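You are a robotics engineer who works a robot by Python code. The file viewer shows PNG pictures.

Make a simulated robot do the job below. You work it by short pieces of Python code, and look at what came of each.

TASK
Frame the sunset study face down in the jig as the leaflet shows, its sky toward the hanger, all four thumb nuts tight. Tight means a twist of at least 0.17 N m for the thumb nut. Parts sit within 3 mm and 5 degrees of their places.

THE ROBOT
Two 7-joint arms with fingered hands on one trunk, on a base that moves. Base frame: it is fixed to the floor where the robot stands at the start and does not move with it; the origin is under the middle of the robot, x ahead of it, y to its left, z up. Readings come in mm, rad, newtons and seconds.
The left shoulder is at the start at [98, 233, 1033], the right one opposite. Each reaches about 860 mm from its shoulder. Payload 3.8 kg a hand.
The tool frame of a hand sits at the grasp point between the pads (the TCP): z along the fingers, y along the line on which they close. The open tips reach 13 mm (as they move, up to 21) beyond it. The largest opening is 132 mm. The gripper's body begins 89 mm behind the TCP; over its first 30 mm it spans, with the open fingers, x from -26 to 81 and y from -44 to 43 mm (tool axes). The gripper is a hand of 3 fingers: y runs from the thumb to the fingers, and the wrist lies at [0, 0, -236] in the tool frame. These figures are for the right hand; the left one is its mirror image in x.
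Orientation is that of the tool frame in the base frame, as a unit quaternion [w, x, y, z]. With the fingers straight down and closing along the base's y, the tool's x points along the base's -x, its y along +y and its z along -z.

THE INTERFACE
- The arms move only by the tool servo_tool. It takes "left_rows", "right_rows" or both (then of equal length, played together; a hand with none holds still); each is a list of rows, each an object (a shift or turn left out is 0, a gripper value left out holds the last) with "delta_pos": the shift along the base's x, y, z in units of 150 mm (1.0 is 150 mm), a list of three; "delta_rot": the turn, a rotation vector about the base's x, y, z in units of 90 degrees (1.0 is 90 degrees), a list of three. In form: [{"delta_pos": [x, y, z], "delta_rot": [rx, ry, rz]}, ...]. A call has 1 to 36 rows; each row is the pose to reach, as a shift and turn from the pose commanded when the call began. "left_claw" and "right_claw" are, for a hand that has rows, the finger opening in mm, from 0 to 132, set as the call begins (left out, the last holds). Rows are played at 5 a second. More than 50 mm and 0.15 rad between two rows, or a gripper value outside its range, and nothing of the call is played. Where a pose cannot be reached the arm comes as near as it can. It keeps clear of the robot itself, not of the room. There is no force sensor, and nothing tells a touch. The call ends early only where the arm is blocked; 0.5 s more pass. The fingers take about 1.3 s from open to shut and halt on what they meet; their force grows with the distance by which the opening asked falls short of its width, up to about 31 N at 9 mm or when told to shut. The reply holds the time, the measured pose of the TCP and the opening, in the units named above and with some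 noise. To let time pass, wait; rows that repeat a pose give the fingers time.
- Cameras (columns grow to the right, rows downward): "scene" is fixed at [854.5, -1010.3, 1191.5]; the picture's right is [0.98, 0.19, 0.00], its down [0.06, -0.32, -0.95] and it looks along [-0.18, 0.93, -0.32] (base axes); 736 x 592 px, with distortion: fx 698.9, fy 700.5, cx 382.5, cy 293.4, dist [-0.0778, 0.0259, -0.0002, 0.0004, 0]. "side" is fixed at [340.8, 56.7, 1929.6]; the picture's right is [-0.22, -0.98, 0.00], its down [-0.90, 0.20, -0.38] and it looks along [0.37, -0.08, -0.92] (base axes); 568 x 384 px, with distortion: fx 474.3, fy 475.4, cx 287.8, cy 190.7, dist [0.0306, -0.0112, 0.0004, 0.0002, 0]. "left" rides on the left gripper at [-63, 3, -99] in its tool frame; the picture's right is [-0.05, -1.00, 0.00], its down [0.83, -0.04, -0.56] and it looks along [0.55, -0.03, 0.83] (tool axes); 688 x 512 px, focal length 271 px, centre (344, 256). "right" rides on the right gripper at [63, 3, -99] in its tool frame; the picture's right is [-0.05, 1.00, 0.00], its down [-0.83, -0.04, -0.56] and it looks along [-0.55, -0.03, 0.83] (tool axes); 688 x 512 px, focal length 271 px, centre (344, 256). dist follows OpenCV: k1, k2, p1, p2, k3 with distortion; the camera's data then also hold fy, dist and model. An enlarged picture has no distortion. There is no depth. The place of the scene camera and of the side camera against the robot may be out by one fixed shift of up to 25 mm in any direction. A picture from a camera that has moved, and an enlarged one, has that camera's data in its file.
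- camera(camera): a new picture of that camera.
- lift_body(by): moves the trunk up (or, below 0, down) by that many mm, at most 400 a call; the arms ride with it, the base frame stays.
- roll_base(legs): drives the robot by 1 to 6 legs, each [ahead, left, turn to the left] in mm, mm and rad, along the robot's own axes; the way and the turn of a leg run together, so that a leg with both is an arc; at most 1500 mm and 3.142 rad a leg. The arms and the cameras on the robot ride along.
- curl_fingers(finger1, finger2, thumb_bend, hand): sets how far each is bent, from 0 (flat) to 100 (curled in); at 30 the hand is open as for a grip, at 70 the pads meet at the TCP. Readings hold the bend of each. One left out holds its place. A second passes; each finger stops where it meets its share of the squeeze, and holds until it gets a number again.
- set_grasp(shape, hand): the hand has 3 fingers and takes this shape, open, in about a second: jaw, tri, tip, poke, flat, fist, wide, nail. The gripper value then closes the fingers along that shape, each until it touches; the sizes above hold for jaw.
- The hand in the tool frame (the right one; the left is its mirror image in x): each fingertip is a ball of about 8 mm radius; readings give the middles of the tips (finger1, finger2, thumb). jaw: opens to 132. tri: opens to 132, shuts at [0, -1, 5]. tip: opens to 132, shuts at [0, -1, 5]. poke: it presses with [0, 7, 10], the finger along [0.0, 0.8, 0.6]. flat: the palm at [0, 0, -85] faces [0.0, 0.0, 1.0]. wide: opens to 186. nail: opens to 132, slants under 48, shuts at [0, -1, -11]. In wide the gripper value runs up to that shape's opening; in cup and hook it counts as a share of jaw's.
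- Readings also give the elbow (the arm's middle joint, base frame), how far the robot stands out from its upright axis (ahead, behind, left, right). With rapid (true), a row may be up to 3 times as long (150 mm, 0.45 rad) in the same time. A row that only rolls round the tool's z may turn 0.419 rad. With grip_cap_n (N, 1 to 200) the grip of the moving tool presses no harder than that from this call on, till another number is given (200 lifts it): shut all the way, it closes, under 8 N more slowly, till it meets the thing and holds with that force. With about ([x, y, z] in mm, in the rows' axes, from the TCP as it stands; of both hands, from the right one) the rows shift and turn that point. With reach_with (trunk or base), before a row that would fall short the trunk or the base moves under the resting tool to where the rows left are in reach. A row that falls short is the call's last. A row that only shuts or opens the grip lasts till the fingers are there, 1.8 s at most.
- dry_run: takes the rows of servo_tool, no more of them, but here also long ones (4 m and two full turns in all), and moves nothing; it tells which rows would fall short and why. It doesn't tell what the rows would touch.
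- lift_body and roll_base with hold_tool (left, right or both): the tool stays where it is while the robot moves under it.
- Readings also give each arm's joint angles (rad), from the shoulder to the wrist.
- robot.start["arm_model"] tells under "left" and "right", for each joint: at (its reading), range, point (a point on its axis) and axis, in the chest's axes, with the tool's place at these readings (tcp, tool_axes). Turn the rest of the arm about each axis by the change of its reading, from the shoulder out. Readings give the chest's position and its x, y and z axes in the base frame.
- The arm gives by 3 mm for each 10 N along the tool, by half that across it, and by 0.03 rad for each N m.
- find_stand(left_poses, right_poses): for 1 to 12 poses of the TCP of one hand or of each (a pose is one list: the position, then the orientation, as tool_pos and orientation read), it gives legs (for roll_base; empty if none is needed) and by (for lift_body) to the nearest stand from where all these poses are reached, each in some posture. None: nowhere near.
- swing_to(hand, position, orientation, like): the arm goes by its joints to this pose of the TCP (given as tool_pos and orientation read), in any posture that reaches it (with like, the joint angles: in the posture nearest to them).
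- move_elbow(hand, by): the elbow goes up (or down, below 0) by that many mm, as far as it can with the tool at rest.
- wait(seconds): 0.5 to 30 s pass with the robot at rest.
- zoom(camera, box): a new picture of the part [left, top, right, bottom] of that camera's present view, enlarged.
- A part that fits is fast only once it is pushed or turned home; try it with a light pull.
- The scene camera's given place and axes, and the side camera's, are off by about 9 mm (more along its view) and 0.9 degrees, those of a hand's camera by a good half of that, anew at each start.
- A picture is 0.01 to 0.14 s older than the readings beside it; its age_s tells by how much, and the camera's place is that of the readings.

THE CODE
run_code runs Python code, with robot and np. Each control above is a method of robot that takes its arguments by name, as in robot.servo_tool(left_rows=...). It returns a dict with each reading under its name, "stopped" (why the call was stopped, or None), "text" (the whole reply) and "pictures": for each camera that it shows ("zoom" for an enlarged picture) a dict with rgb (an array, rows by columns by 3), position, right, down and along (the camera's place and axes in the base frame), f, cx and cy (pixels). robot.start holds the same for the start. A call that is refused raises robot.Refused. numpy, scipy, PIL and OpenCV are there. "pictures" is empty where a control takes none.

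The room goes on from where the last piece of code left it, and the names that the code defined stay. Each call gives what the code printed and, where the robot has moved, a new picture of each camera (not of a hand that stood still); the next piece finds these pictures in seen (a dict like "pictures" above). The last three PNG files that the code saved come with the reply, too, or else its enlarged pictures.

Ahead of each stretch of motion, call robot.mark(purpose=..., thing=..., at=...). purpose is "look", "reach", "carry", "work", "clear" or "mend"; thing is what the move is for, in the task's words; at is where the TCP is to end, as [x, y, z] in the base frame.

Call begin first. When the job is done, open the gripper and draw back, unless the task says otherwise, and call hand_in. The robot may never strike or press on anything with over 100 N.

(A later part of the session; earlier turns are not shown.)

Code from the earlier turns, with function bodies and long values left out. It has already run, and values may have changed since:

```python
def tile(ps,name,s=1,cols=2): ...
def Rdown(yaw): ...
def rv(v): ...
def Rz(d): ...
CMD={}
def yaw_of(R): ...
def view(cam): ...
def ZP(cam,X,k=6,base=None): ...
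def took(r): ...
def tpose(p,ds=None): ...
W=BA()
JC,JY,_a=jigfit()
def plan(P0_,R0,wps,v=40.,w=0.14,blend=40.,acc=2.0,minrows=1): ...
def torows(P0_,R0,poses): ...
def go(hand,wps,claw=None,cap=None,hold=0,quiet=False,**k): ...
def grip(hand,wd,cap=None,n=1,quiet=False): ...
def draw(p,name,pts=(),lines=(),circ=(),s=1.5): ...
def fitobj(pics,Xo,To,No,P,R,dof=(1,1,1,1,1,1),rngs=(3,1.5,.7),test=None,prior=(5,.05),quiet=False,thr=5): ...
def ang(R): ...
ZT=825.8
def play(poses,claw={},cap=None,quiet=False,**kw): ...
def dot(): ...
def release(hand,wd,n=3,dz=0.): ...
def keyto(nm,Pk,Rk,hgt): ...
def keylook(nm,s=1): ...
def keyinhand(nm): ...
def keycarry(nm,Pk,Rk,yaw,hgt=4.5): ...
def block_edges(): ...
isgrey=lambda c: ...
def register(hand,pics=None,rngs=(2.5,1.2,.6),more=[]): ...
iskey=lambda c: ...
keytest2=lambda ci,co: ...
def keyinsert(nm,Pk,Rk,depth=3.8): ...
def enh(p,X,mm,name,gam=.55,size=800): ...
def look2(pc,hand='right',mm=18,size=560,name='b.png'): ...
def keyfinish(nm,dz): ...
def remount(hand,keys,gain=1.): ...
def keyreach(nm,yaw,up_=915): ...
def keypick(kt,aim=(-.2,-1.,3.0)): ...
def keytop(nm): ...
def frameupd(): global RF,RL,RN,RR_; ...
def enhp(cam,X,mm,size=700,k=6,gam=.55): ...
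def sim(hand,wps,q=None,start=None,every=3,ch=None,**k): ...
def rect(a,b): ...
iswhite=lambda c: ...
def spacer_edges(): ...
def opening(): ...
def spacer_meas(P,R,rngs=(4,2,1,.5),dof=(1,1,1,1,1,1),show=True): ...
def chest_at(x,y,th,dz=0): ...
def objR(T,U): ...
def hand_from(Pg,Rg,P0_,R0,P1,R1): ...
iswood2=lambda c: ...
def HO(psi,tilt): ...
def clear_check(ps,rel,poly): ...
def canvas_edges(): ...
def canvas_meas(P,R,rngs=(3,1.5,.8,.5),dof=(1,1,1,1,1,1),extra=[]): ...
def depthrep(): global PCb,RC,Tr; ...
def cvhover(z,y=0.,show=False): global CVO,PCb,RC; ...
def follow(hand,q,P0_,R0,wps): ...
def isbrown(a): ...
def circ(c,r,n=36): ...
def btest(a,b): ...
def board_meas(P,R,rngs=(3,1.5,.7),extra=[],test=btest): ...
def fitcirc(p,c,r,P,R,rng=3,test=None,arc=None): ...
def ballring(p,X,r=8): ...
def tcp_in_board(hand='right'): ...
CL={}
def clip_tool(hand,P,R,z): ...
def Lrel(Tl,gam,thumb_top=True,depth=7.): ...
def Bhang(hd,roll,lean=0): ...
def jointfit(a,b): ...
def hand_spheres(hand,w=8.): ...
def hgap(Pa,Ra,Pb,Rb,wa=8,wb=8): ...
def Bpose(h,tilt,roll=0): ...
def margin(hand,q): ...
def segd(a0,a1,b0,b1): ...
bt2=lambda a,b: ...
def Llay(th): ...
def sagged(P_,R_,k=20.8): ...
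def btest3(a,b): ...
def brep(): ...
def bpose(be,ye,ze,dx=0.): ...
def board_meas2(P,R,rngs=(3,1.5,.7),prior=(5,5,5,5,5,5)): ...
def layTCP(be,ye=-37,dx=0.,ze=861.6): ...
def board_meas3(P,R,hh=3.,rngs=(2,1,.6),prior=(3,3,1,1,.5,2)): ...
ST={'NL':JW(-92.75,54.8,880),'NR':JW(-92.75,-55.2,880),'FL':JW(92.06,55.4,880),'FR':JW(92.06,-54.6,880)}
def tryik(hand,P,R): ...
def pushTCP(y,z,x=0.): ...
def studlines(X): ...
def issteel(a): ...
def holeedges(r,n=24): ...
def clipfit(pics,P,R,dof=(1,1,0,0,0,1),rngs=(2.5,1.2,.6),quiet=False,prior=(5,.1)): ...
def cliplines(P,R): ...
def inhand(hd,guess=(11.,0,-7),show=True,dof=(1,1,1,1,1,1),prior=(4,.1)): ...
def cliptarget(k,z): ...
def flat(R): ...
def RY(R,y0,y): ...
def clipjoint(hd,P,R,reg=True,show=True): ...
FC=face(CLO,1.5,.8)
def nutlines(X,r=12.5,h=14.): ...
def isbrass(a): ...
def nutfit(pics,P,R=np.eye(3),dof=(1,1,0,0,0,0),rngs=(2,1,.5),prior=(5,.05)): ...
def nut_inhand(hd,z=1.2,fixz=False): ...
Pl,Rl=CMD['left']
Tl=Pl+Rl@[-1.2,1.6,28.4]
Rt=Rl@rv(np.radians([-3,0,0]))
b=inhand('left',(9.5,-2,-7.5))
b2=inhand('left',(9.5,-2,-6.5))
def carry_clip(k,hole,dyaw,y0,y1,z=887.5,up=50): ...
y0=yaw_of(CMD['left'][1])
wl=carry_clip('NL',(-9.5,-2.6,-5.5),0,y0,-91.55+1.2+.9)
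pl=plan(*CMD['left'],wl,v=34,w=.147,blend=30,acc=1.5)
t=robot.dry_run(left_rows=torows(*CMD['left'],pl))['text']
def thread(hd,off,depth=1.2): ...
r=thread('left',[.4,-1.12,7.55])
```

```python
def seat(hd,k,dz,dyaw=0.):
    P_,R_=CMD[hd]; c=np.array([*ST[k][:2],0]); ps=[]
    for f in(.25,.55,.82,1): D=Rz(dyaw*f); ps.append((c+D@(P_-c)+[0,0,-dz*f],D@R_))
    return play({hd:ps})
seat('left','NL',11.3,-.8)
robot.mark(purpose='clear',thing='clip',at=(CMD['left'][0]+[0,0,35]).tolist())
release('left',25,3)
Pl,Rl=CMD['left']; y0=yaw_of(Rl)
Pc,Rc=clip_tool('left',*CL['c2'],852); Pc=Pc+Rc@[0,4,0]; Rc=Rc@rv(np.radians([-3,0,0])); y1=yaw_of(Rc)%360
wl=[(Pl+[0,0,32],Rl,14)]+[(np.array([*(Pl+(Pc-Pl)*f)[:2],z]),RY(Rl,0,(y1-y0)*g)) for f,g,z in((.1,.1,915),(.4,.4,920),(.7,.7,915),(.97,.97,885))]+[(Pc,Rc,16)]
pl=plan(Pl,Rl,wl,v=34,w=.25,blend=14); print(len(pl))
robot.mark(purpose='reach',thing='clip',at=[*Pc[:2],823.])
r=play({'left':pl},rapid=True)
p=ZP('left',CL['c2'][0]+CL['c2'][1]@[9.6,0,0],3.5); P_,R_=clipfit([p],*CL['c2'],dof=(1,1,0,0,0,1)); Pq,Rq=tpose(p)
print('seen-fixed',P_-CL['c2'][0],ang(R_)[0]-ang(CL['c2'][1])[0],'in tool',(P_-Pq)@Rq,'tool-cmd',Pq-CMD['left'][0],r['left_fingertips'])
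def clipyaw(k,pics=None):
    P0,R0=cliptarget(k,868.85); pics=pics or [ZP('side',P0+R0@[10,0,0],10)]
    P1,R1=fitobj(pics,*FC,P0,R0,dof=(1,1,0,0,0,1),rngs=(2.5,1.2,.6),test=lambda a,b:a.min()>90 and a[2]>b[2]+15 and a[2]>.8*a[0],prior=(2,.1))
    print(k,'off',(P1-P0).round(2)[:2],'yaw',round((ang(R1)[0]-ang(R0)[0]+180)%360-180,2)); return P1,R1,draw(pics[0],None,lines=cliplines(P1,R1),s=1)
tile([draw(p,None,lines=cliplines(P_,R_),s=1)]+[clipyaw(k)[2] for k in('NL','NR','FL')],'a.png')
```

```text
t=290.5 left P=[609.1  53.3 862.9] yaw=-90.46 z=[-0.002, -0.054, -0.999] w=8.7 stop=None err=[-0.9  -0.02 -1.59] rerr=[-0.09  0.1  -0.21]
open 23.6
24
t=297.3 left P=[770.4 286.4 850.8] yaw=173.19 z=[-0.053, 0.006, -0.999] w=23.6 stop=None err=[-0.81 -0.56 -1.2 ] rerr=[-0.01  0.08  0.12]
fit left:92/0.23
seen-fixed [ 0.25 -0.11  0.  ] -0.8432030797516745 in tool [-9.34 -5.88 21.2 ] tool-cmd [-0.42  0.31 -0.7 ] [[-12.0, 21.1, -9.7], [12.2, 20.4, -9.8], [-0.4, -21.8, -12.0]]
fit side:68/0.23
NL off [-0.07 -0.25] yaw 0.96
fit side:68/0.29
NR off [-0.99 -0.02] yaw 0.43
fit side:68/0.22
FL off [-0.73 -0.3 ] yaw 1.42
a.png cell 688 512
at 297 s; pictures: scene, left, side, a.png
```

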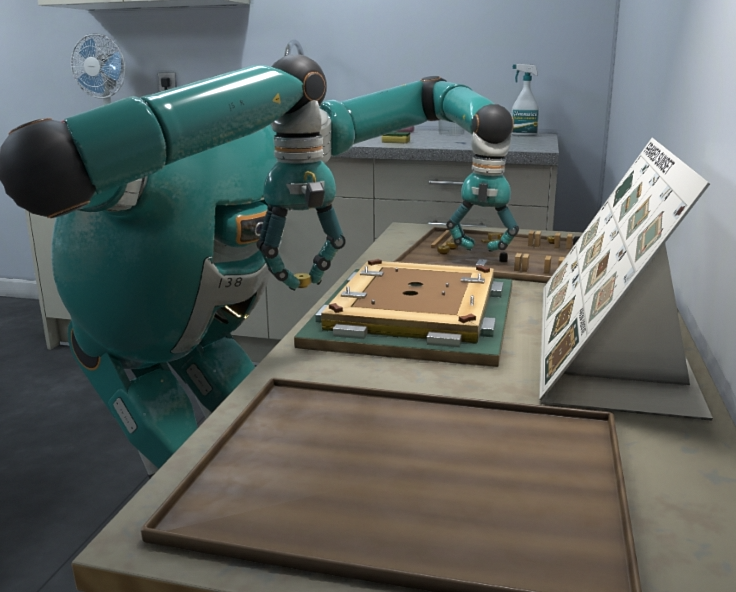

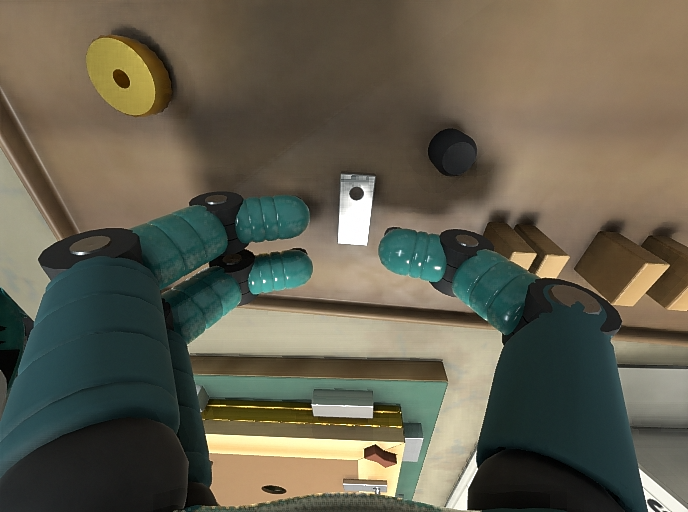

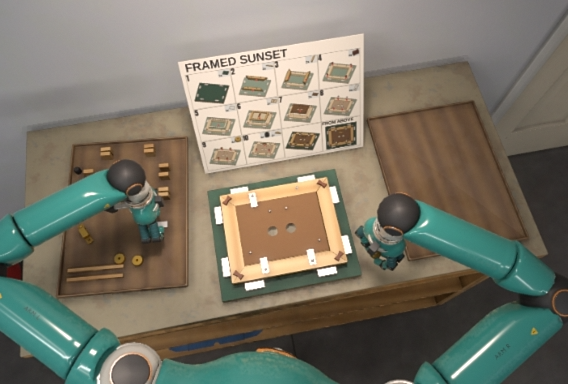

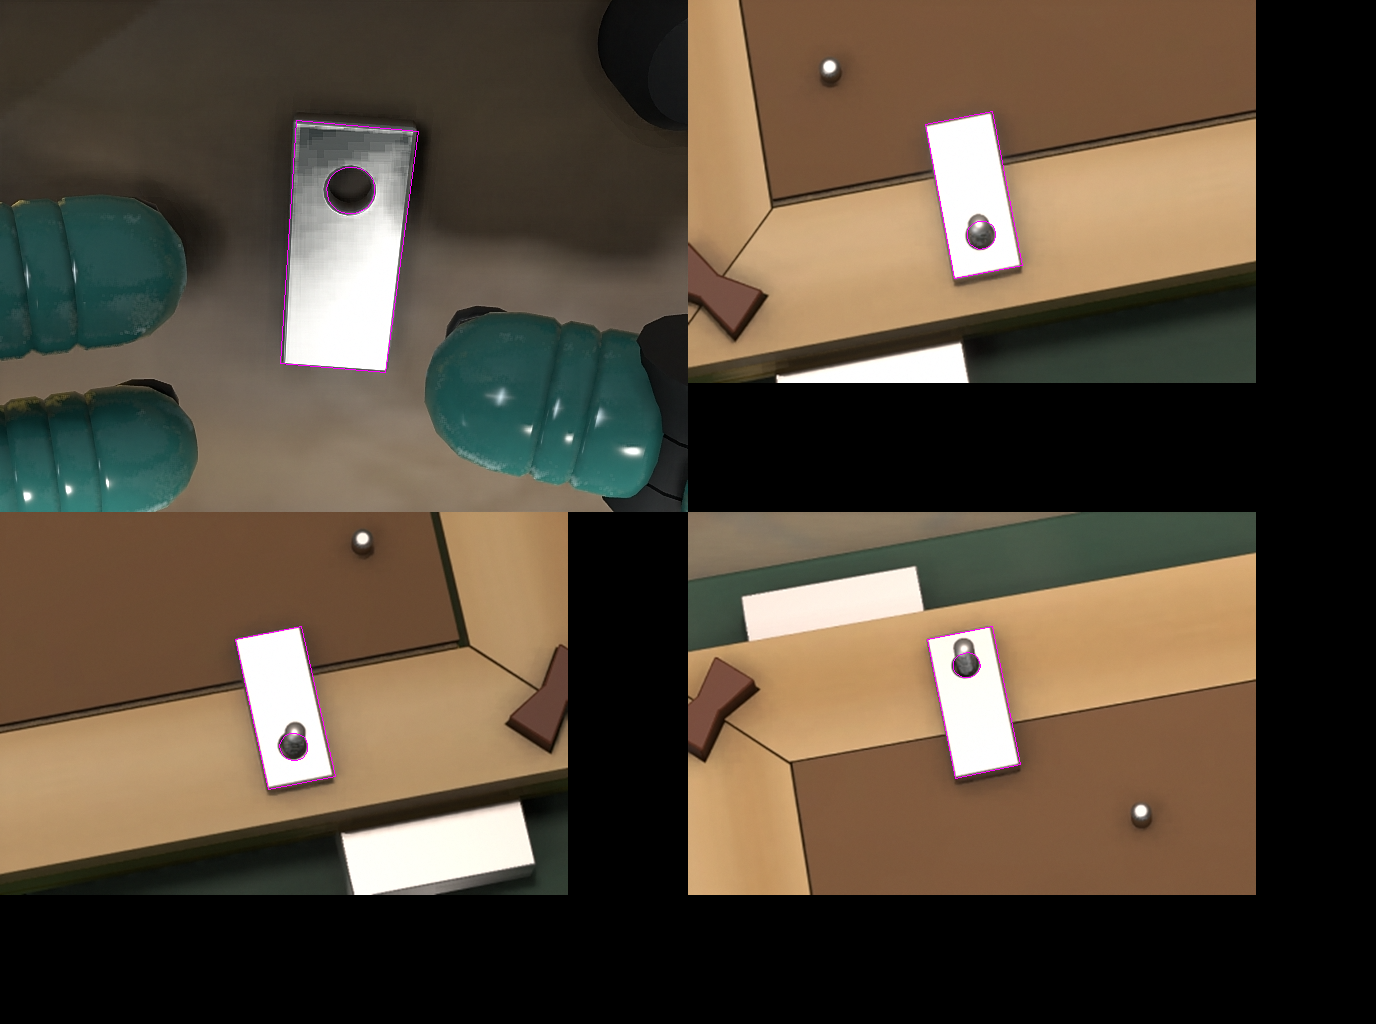

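```python
Pl,Rl=CMD['left']; Tl=Pl+[0,0,-(Pq[2]-829.8+7.85)]+Rl@[0.2,-.8,0]; Rt=Rz(-.5)@Rl
r=go('left',[(Tl+[0,0,7],Rt,12),(Tl,Rt,3.5)],blend=4)
r=grip('left',0,5,6)
b=inhand('left',(9.5,-2,-6.5))
robot.mark(purpose='carry',thing='clip',at=(ST['FR']+[-10,0,-17]).tolist())
r=play({'left':[(CMD['left'][0]+[0,0,dz],CMD['left'][1]) for dz in(6,14,22)]})
print(r['left_fingertips'])
b2=inhand('left',(9.5,-2,-5.5))
tile([b[2],b2[2],enhp('scene',CMD['left'][0]+[0,0,6],30,600,12,.7)],'a.png')
```

```text
t=298.5 left P=[771.1 286.  823.1] yaw=172.62 z=[-0.052, 0.005, -0.999] w=24.0 stop=None err=[-0.88 -0.66  0.49] rerr=[-0.11  0.01  0.05]
t=300.7 left P=[771.2 285.9 822.6] yaw=172.62 z=[-0.052, 0.005, -0.999] w=10.9 stop=None err=[-0.78 -0.76 -0.01] rerr=[-0.11  0.01  0.05]
  tips [[-12.4, 12.3, -11.4], [12.2, 12.4, -10.9], [-0.6, -15.0, -13.2]] [73.0, 73.0, 56.0]
fit left:52/0.04
left hole in tool [-9.43 -1.81 -4.86] rot [ 1.73 -0.43 -0.8 ]
t=301.7 left P=[771.6 286.8 843.8] yaw=172.62 z=[-0.052, 0.005, -0.999] w=11.0 stop=None err=[-0.38  0.14 -0.81] rerr=[-0.11  0.01  0.05]
[[-12.4, 12.3, -11.4], [12.2, 12.4, -10.9], [-0.1, -15.4, -11.5]]
fit left:55/0.07
left hole in tool [-8.92 -1.98 -3.58] rot [ 1.82 -1.12 -0.65]
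a.png cell 688 600
at 302 s; pictures: scene, left, side, a.png
```

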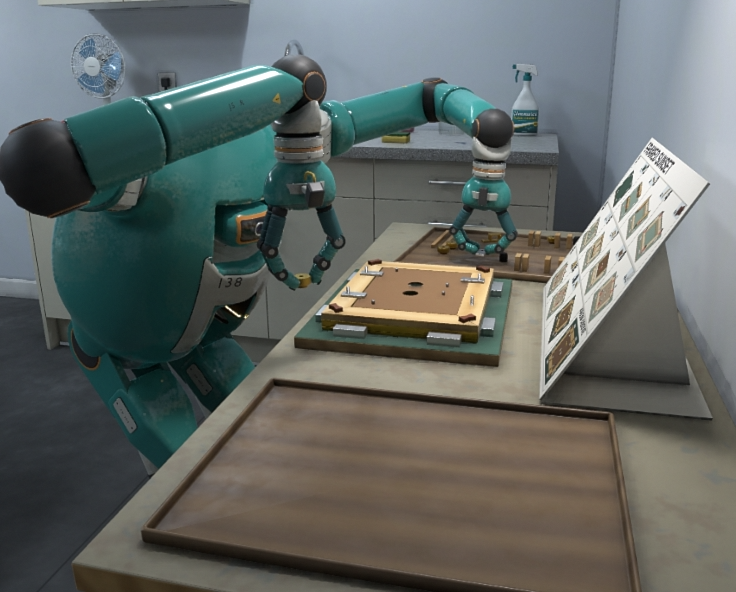

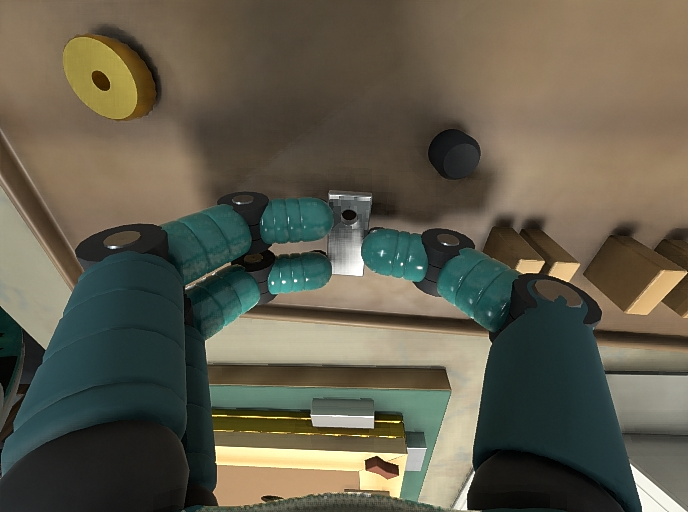

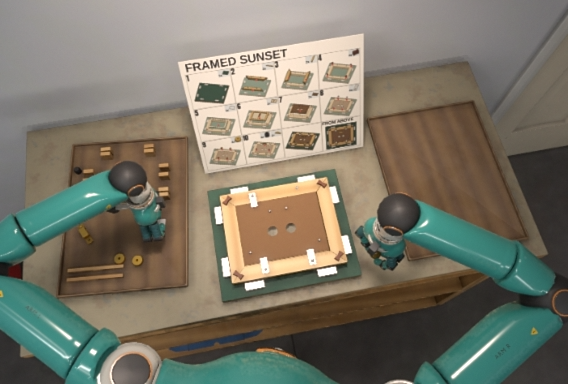

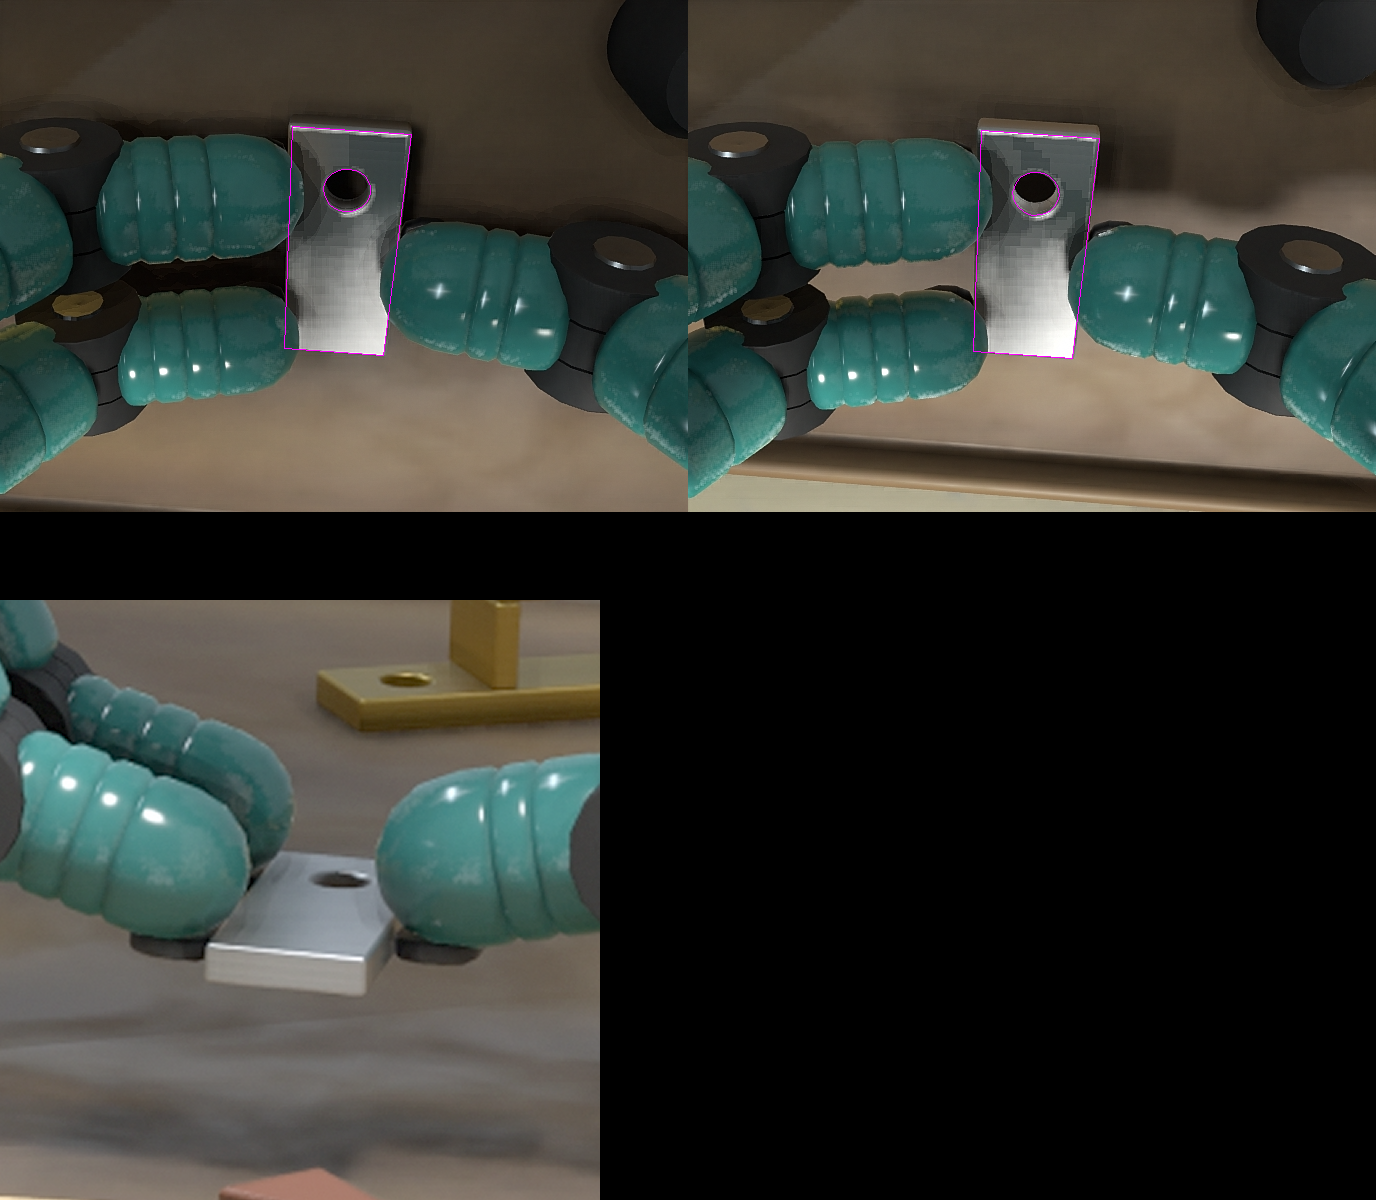

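```python
y0=yaw_of(CMD['left'][1]); wl=carry_clip('FR',(-9.7,-2.0,-5.6),0,y0,88.45+.7+.5,z=888,up=52)
pl=plan(*CMD['left'],wl,v=34,w=.147,blend=30,acc=1.5); print(len(pl),min(hgap(*p_,*CMD['right'],26,20)[0] for p_ in pl))
r=play({'left':pl}); print(r['left_fingertips'],r['left_joint angles'])
register('left'); Pq,Rq=tpose(view('left')); print('tool-cmd',Pq-CMD['left'][0])
P0=Pq+Rq@[-9.7,-2.0,-5.6]; P2,R2,im=clipjoint('left',P0,Rz(JY+180.5),False)
print('hole-stud',P2-ST['FR'],ang(R2),'in tool',(P2-Pq)@Rq); tile(im,'a.png')
```

```text
14 138.7
t=304.9 left P=[770.5 -58.7 882.4] yaw=89.54 z=[0.0, 0.052, -0.999] w=9.9 stop=None err=[-1.93 -1.81 -0.11] rerr=[-0.02  0.01 -0.11]
[[-12.4, 12.3, -11.4], [12.2, 12.4, -10.9], [-0.1, -15.4, -11.5]] [2.124, 0.597, -1.276, 1.293, -1.492, 1.7, -0.066]
fit left:80/0.06 left:65/0.19 left:75/0.04 left:152/0.09 left:20/0.18 left:23/0.41 left:51/0.45 left:35/0.08 x [-0.06  0.79 -1.05 -0.15 -0.21  0.31]
tool-cmd [-1.03 -0.38 -1.28]
fit left:63/0.08 scene:42/0.20 x [ 1.01  0.4   0.84  1.54 -0.5   1.82 -3.72]
hole-stud [-0.03  0.05  8.39] [179.99  -0.28  -0.88] in tool [-10.71  -1.55  -6.42]
a.png cell 700 700
at 305 s; pictures: scene, left, side, a.png
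```

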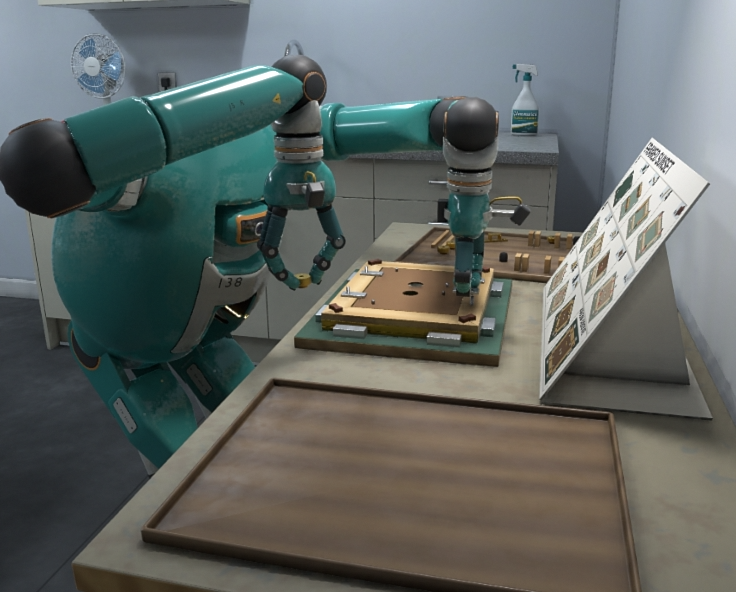

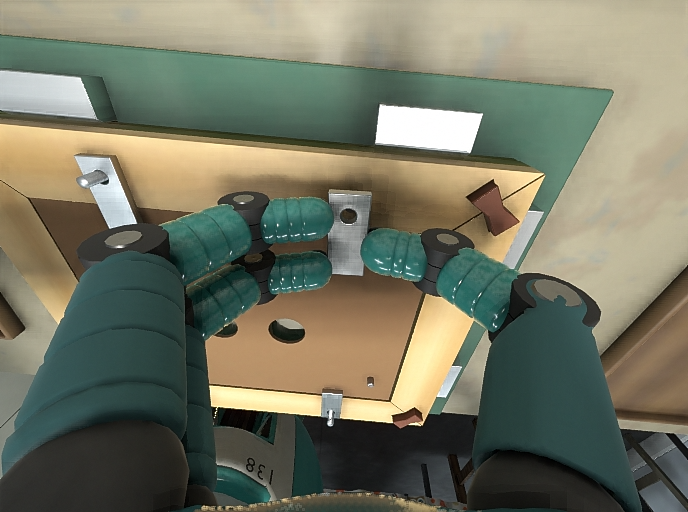

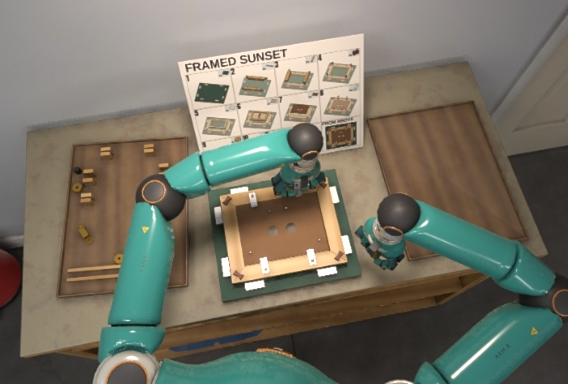

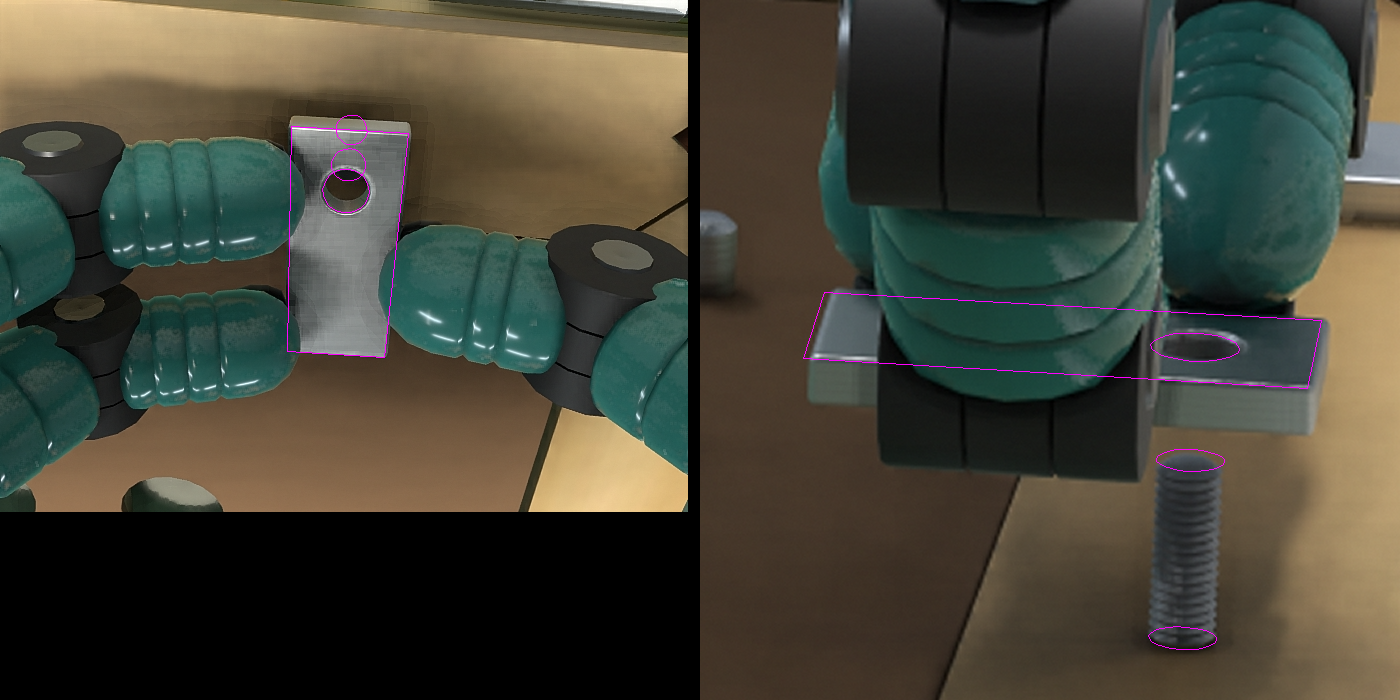

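```python
r=thread('left',[.35,0.05,8.4]); print(r['left_fingertips'])
tile([ZP('left',ST['FR'],4),enhp('scene',ST['FR']+[0,0,-2],25,600,16,.7)],'a.png')
```

```text
t=306.2 left P=[772.1 -56.7 874.6] yaw=89.66 z=[0.002, 0.05, -0.999] w=9.4 stop=None err=[ 0.02  0.24 -0.71] rerr=[-0.14 -0.11  0.  ]
[[-11.8, 11.8, -9.5], [12.2, 12.4, -10.9], [-0.1, -15.4, -11.5]]
a.png cell 688 600
at 306 s; pictures: scene, left, side, a.png
```

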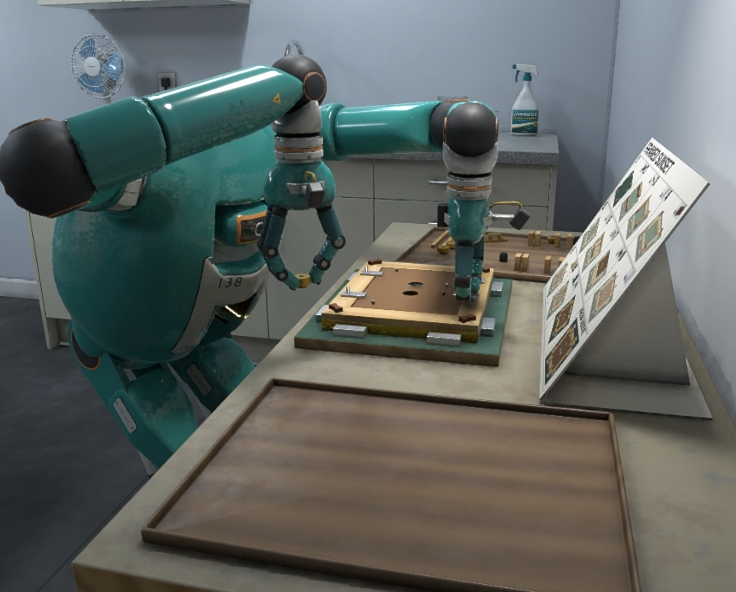

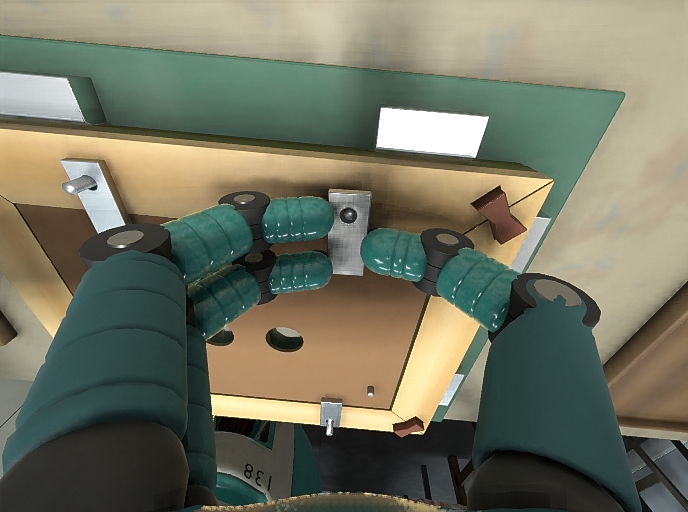

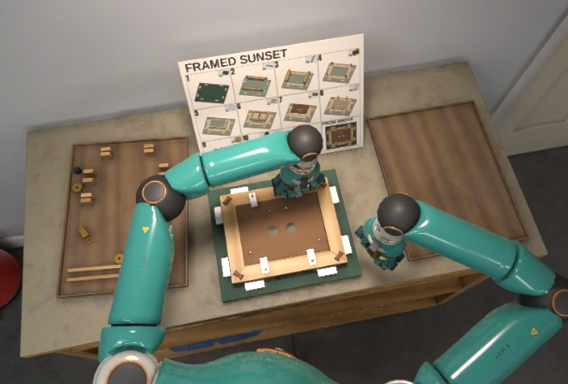

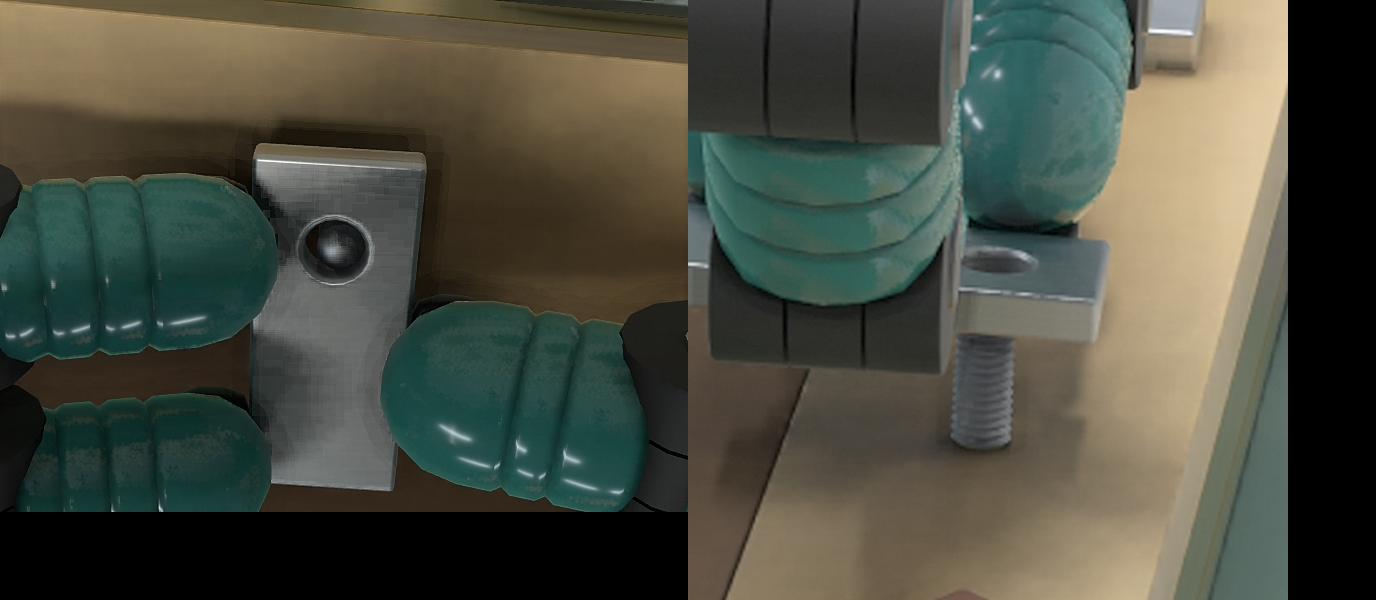

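```python
P_,R_=CMD['left']; c=np.array([*ST['FR'][:2],0]); ps=[]
for f in(.25,.55,.82,1): D=Rz(-.5*f); ps.append((c+D@(P_-c)+[-.7*min(1,2*f),-.3*min(1,2*f),-11.4*f],D@R_))
play({'left':ps})
robot.mark(purpose='clear',thing='clip',at=(CMD['left'][0]+[0,0,45]).tolist())
release('left',25,3)
Pl,Rl=CMD['left']
go('left',[(Pl+[0,0,30],Rl,14),(Pl+[-8,40,58],Rdown(100))],blend=10,quiet=True)
robot.mark(purpose='reach',thing='thumb nut',at=[*W['n2'][:2],841.])
r=took(robot.set_grasp(shape='tri',hand='left'))
Rn=Rdown(205); Pn=np.array([*W['n2'][:2],868.])-Rn@[0,3,0]; Pl,Rl=CMD['left']
wl=[((Pl+Pn)/2+[25,0,30],Rdown(150)),(Pn+[6,-20,28],Rdown(197)),(Pn,Rn,18)]
pl=plan(Pl,Rl,wl,blend=30); sim('left',wl,blend=30,every=20)
a=nut_inhand('right',.3); Pq,Rq=tpose(view('right')); NUT={'right':(a[0]-Pq)@Rq}
Rn=Rdown(232); Tn=np.array([*ST['NR'][:2],879.2+14+4])-Rn@NUT['right']
wr=[(Tn+[-3,-18,22],Rdown(229)),(Tn,Rn,12)]; sim('right',wr,every=20)
pr=[CMD['right']]*5+plan(*CMD['right'],wr,v=25,blend=20)
print(len(pl),len(pr),min(hgap(*pl[min(i,len(pl)-1)],*pr[min(i,len(pr)-1)],100,20)[0] for i in range(max(len(pl),len(pr)))))
N=max(len(pl),len(pr))
print(robot.dry_run(left_rows=torows(Pl,Rl,pl+[pl[-1]]*(N-len(pl))),right_rows=torows(*CMD['right'],pr+[pr[-1]]*(N-len(pr))))['text']); dot()
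```

```text
t=307.4 left P=[770.8 -58.2 862.9] yaw=89.20 z=[0.002, 0.052, -0.999] w=9.6 stop=None err=[-0.6  -1.04 -1.01] rerr=[-0.02 -0.09  0.05]
open 24.2
0 [ 2.13  0.79 -1.21  1.53 -1.43  1.72  0.21] 0.0 [ 734.66  283.84 1110.44]
15 [ 1.84  2.02 -1.3   2.38 -1.32  1.4   1.57] 0.0 [ 548.1   602.62 1148.63]
fit right:61/0.03
right nut top in tool [-0.01  3.22  0.16] tilt [-0.45  0.58]
0 [ 1.9   1.31 -0.93  2.18  1.87 -1.77 -2.75] 0.0 [ 398.01 -409.01 1101.52]
7 [ 1.98  0.89 -1.05  2.12  1.74 -1.74 -2.71] 0.0 [ 504.65 -330.37 1077.92]
16 14 158.6
every row is in reach
left fingertips at the last pose, as now bent (base frame): [[625.0, 327.0, 861.0], [635.0, 305.0, 862.0], [765.0, 378.0, 863.0]]
right fingertips at the last pose, as now bent (base frame): [[598.0, -73.0, 892.0], [579.0, -59.0, 892.0], [609.0, -40.0, 893.0]]
at 312 s; pictures: scene, left, side, dot.png
```

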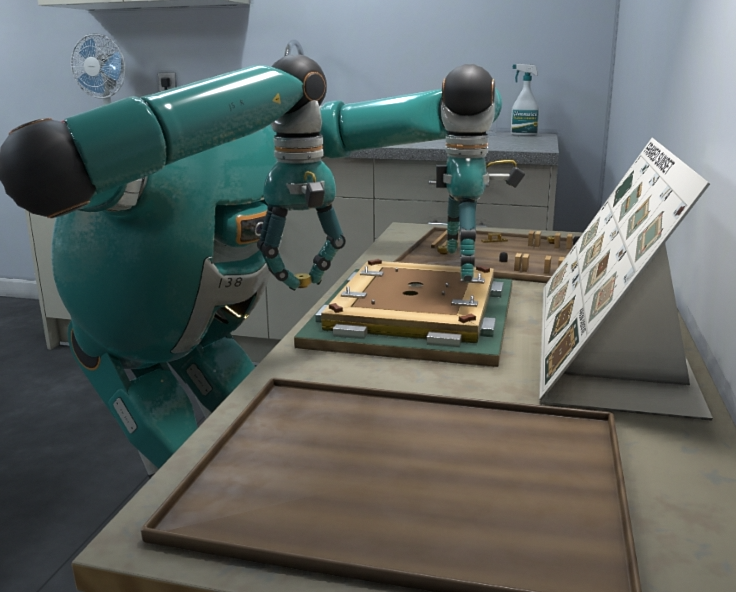

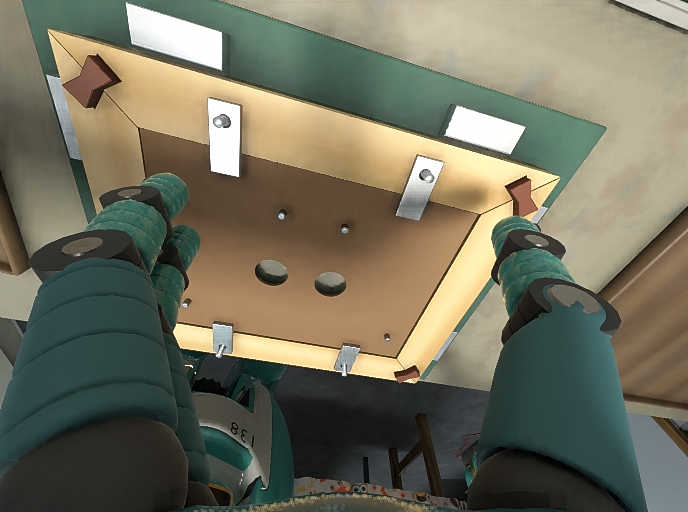

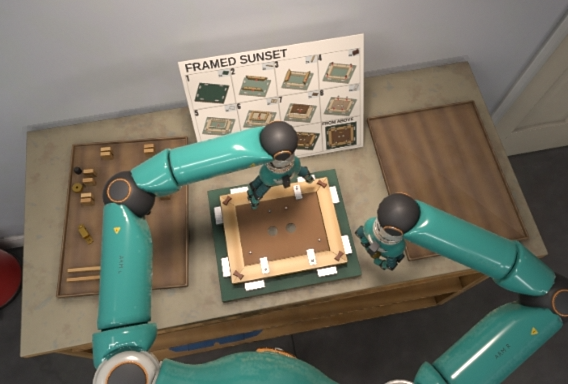

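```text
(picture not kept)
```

```python
robot.mark(purpose='carry',thing='thumb nut',at=(Tn-[0,0,5]).tolist())
r=play({'left':pl,'right':pr},{'left':32})
print(r['left_fingertips'],r['right_joint angles'])
register('right'); a=nut_inhand('right',.2); Pq,Rq=tpose(view('right')); print('nut-stud',a[0]-ST['NR'],'tool-cmd',Pq-CMD['right'][0])
ps_=enhp('scene',ST['NR']+[0,0,8],24,650,16,.7); pd_=enhp('side',ST['NR']+[0,0,18],24,650,10,.8)
L=nutlines(a[0])+studlines(ST['NR']+[0,0,.8])
Xn=np.array([*W['n2'][:2],ZT+14]); p=ZP('left',Xn,3); Pl_,Rl_=tpose(p); P_,_=nutfit([p],Xn); print(P_-Xn,'in tool',(P_-Pl_)@Rl_)
tile([a[2],draw(ps_,None,lines=L,s=1),draw(pd_,None,lines=L,s=1),draw(p,None,lines=nutlines(P_),s=1)],'a.png')
```

```text
t=315.1 left P=[697.3 347.3 865.5] yaw=-155.25 z=[-0.001, -0.002, -1.0] w=32.6 stop=None err=[-0.26 -0.18 -2.5 ] rerr=[-0.1   0.06 -0.25]
t=315.1 right P=[599.1 -52.6 896.7] yaw=-128.28 z=[0.003, -0.003, -1.0] w=17.6 stop=None err=[-0.81 -0.28 -0.66] rerr=[-0.18 -0.18 -0.28]
[[-11.8, 23.9, 4.7], [11.9, 23.9, 4.4], [0.0, -24.5, 4.2]] [1.951, 0.883, -1.037, 2.119, 1.719, -1.759, -2.702]
fit right:15/0.02 right:83/0.07 right:62/0.04 right:25/0.03 right:31/0.07 right:1/0.13 x [ 0.8   0.96 -0.01  0.03 -0.04  0.22]
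fit right:61/0.02
right nut top in tool [ 0.28  3.19 -0.06] tilt [0.84 0.4 ]
nut-stud [ 0.53  0.25 17.76] tool-cmd [ 0.29  0.4  -0.45]
fit left:23/0.13
[0.1  0.22 0.  ] in tool [ 0.08  2.74 25.48]
a.png cell 688 650
at 315 s; pictures: scene, right, left, side, a.png
```

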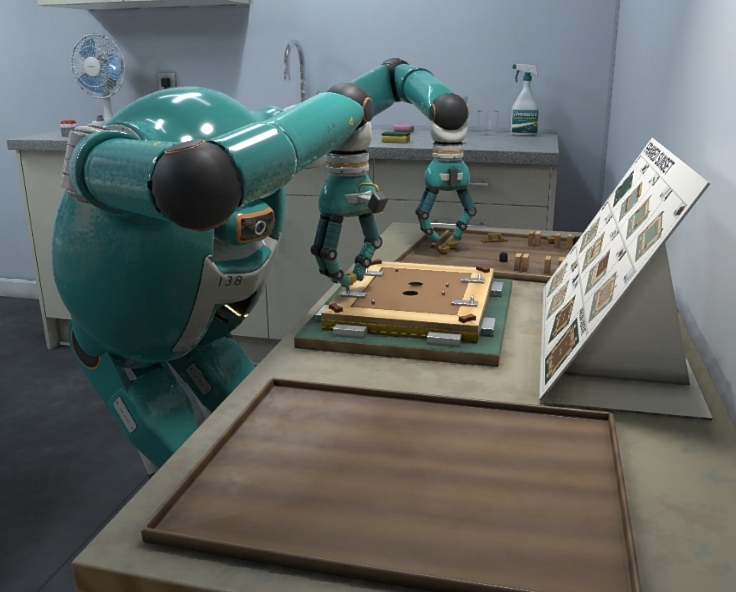

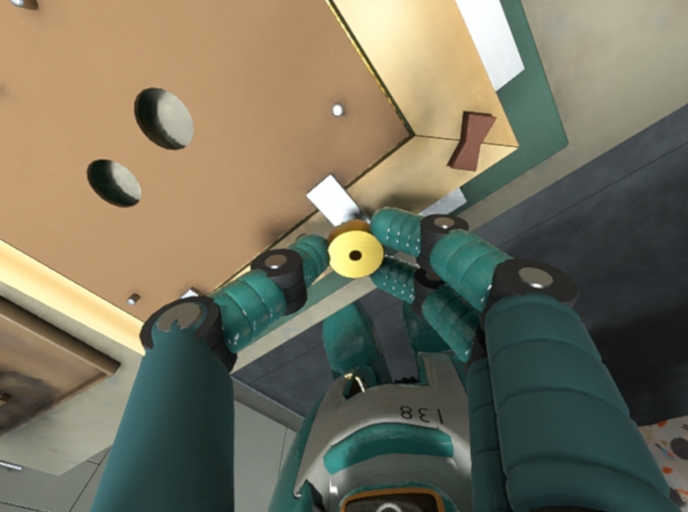

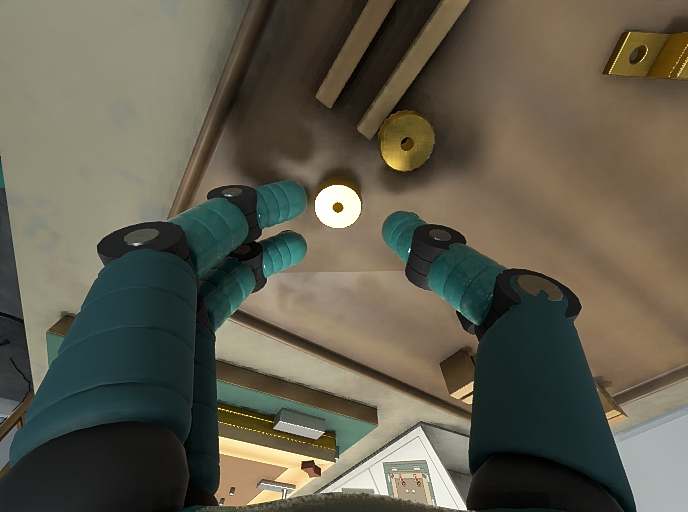

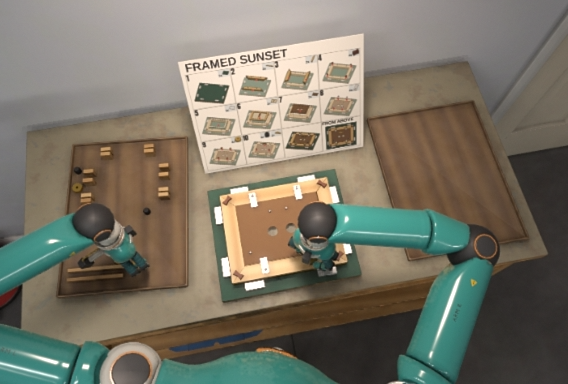

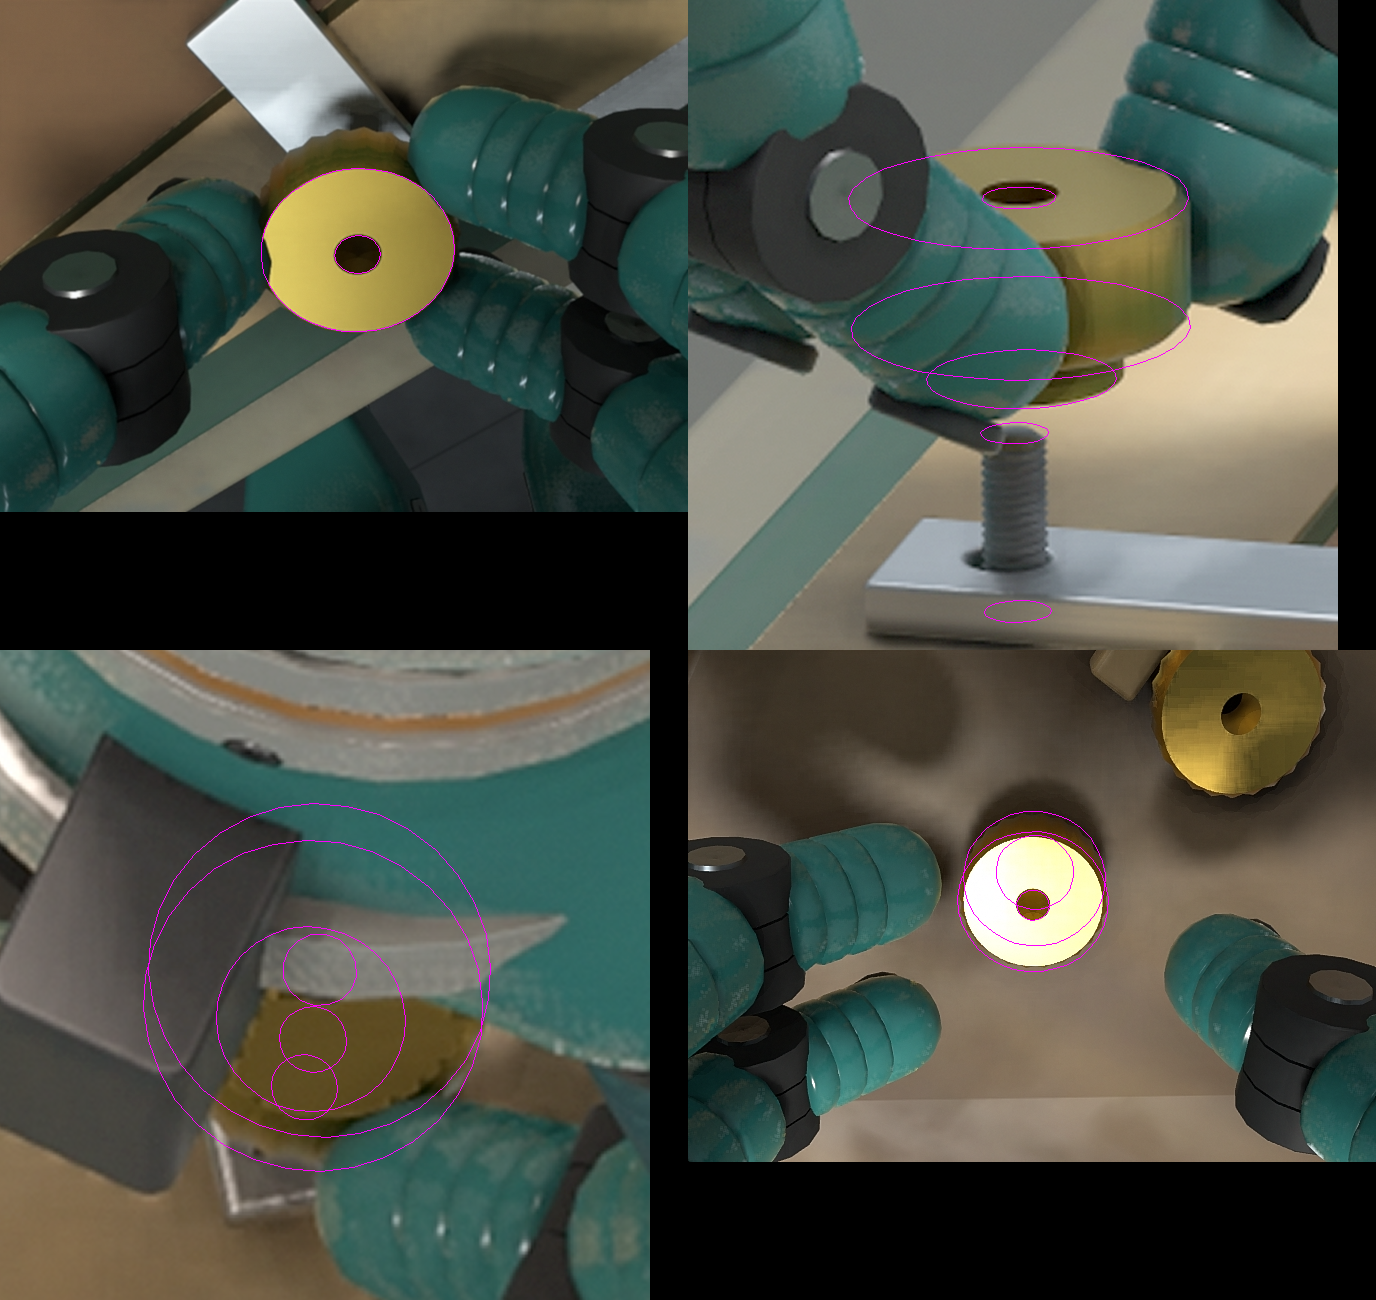

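```python
Pr,Rr=CMD['right']; Pl,Rl=CMD['left']
pr=[(Pr+[-.5*f,-.25*f,-dz],Rr) for f,dz in((.5,.6),(1,1.8),(1,3.2),(1,4.5),(1,5.5),(1,6.2))]
Tl=Pl+Rl@[0.1,-.5,24.7]; pl=plan(Pl,Rl,[(Tl+[0,0,6],Rl,10),(Tl,Rl,4)],blend=3)
r=play({'left':pl,'right':pr})
def nutstate(hd,k,show=True,reg=True):
    if reg: register(hd)
    a=nut_inhand(hd,.2); Pq,Rq=tpose(view(hd)); print('nut-stud',a[0]-ST[k],'tool-cmd',Pq-CMD[hd][0])
    ps_=enhp('scene',ST[k]+[0,0,3],24,650,16,.7); L=nutlines(a[0])+studlines(ST[k]+[0,0,.8])
    if show: tile([a[2],draw(ps_,None,lines=L,s=1)],'a.png')
    return a
a=nutstate('right','NR')
```

```text
t=316.8 left P=[697.3 347.5 842.1] yaw=-155.41 z=[0.001, -0.003, -1.0] w=32.6 stop=None err=[-0.76 -0.1  -1.2 ] rerr=[-0.16 -0.04 -0.41]
t=316.8 right P=[599.1 -52.4 890.2] yaw=-128.17 z=[0.003, -0.003, -1.0] w=17.6 stop=None err=[-0.31  0.17 -0.96] rerr=[-0.18 -0.18 -0.17]
fit right:10/0.02 right:82/0.06 right:60/0.04 right:21/0.01 right:29/0.08 right:14/0.05 right:1/0.67 x [ 0.56  0.62 -0.02  0.02 -0.05  0.08]
fit right:61/0.02
right nut top in tool [ 0.27  3.19 -0.04] tilt [1.   0.39]
nut-stud [ 0.49  0.16 10.99] tool-cmd [ 0.75  0.57 -1.01]
a.png cell 688 650
at 317 s; pictures: scene, right, left, side, a.png
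```

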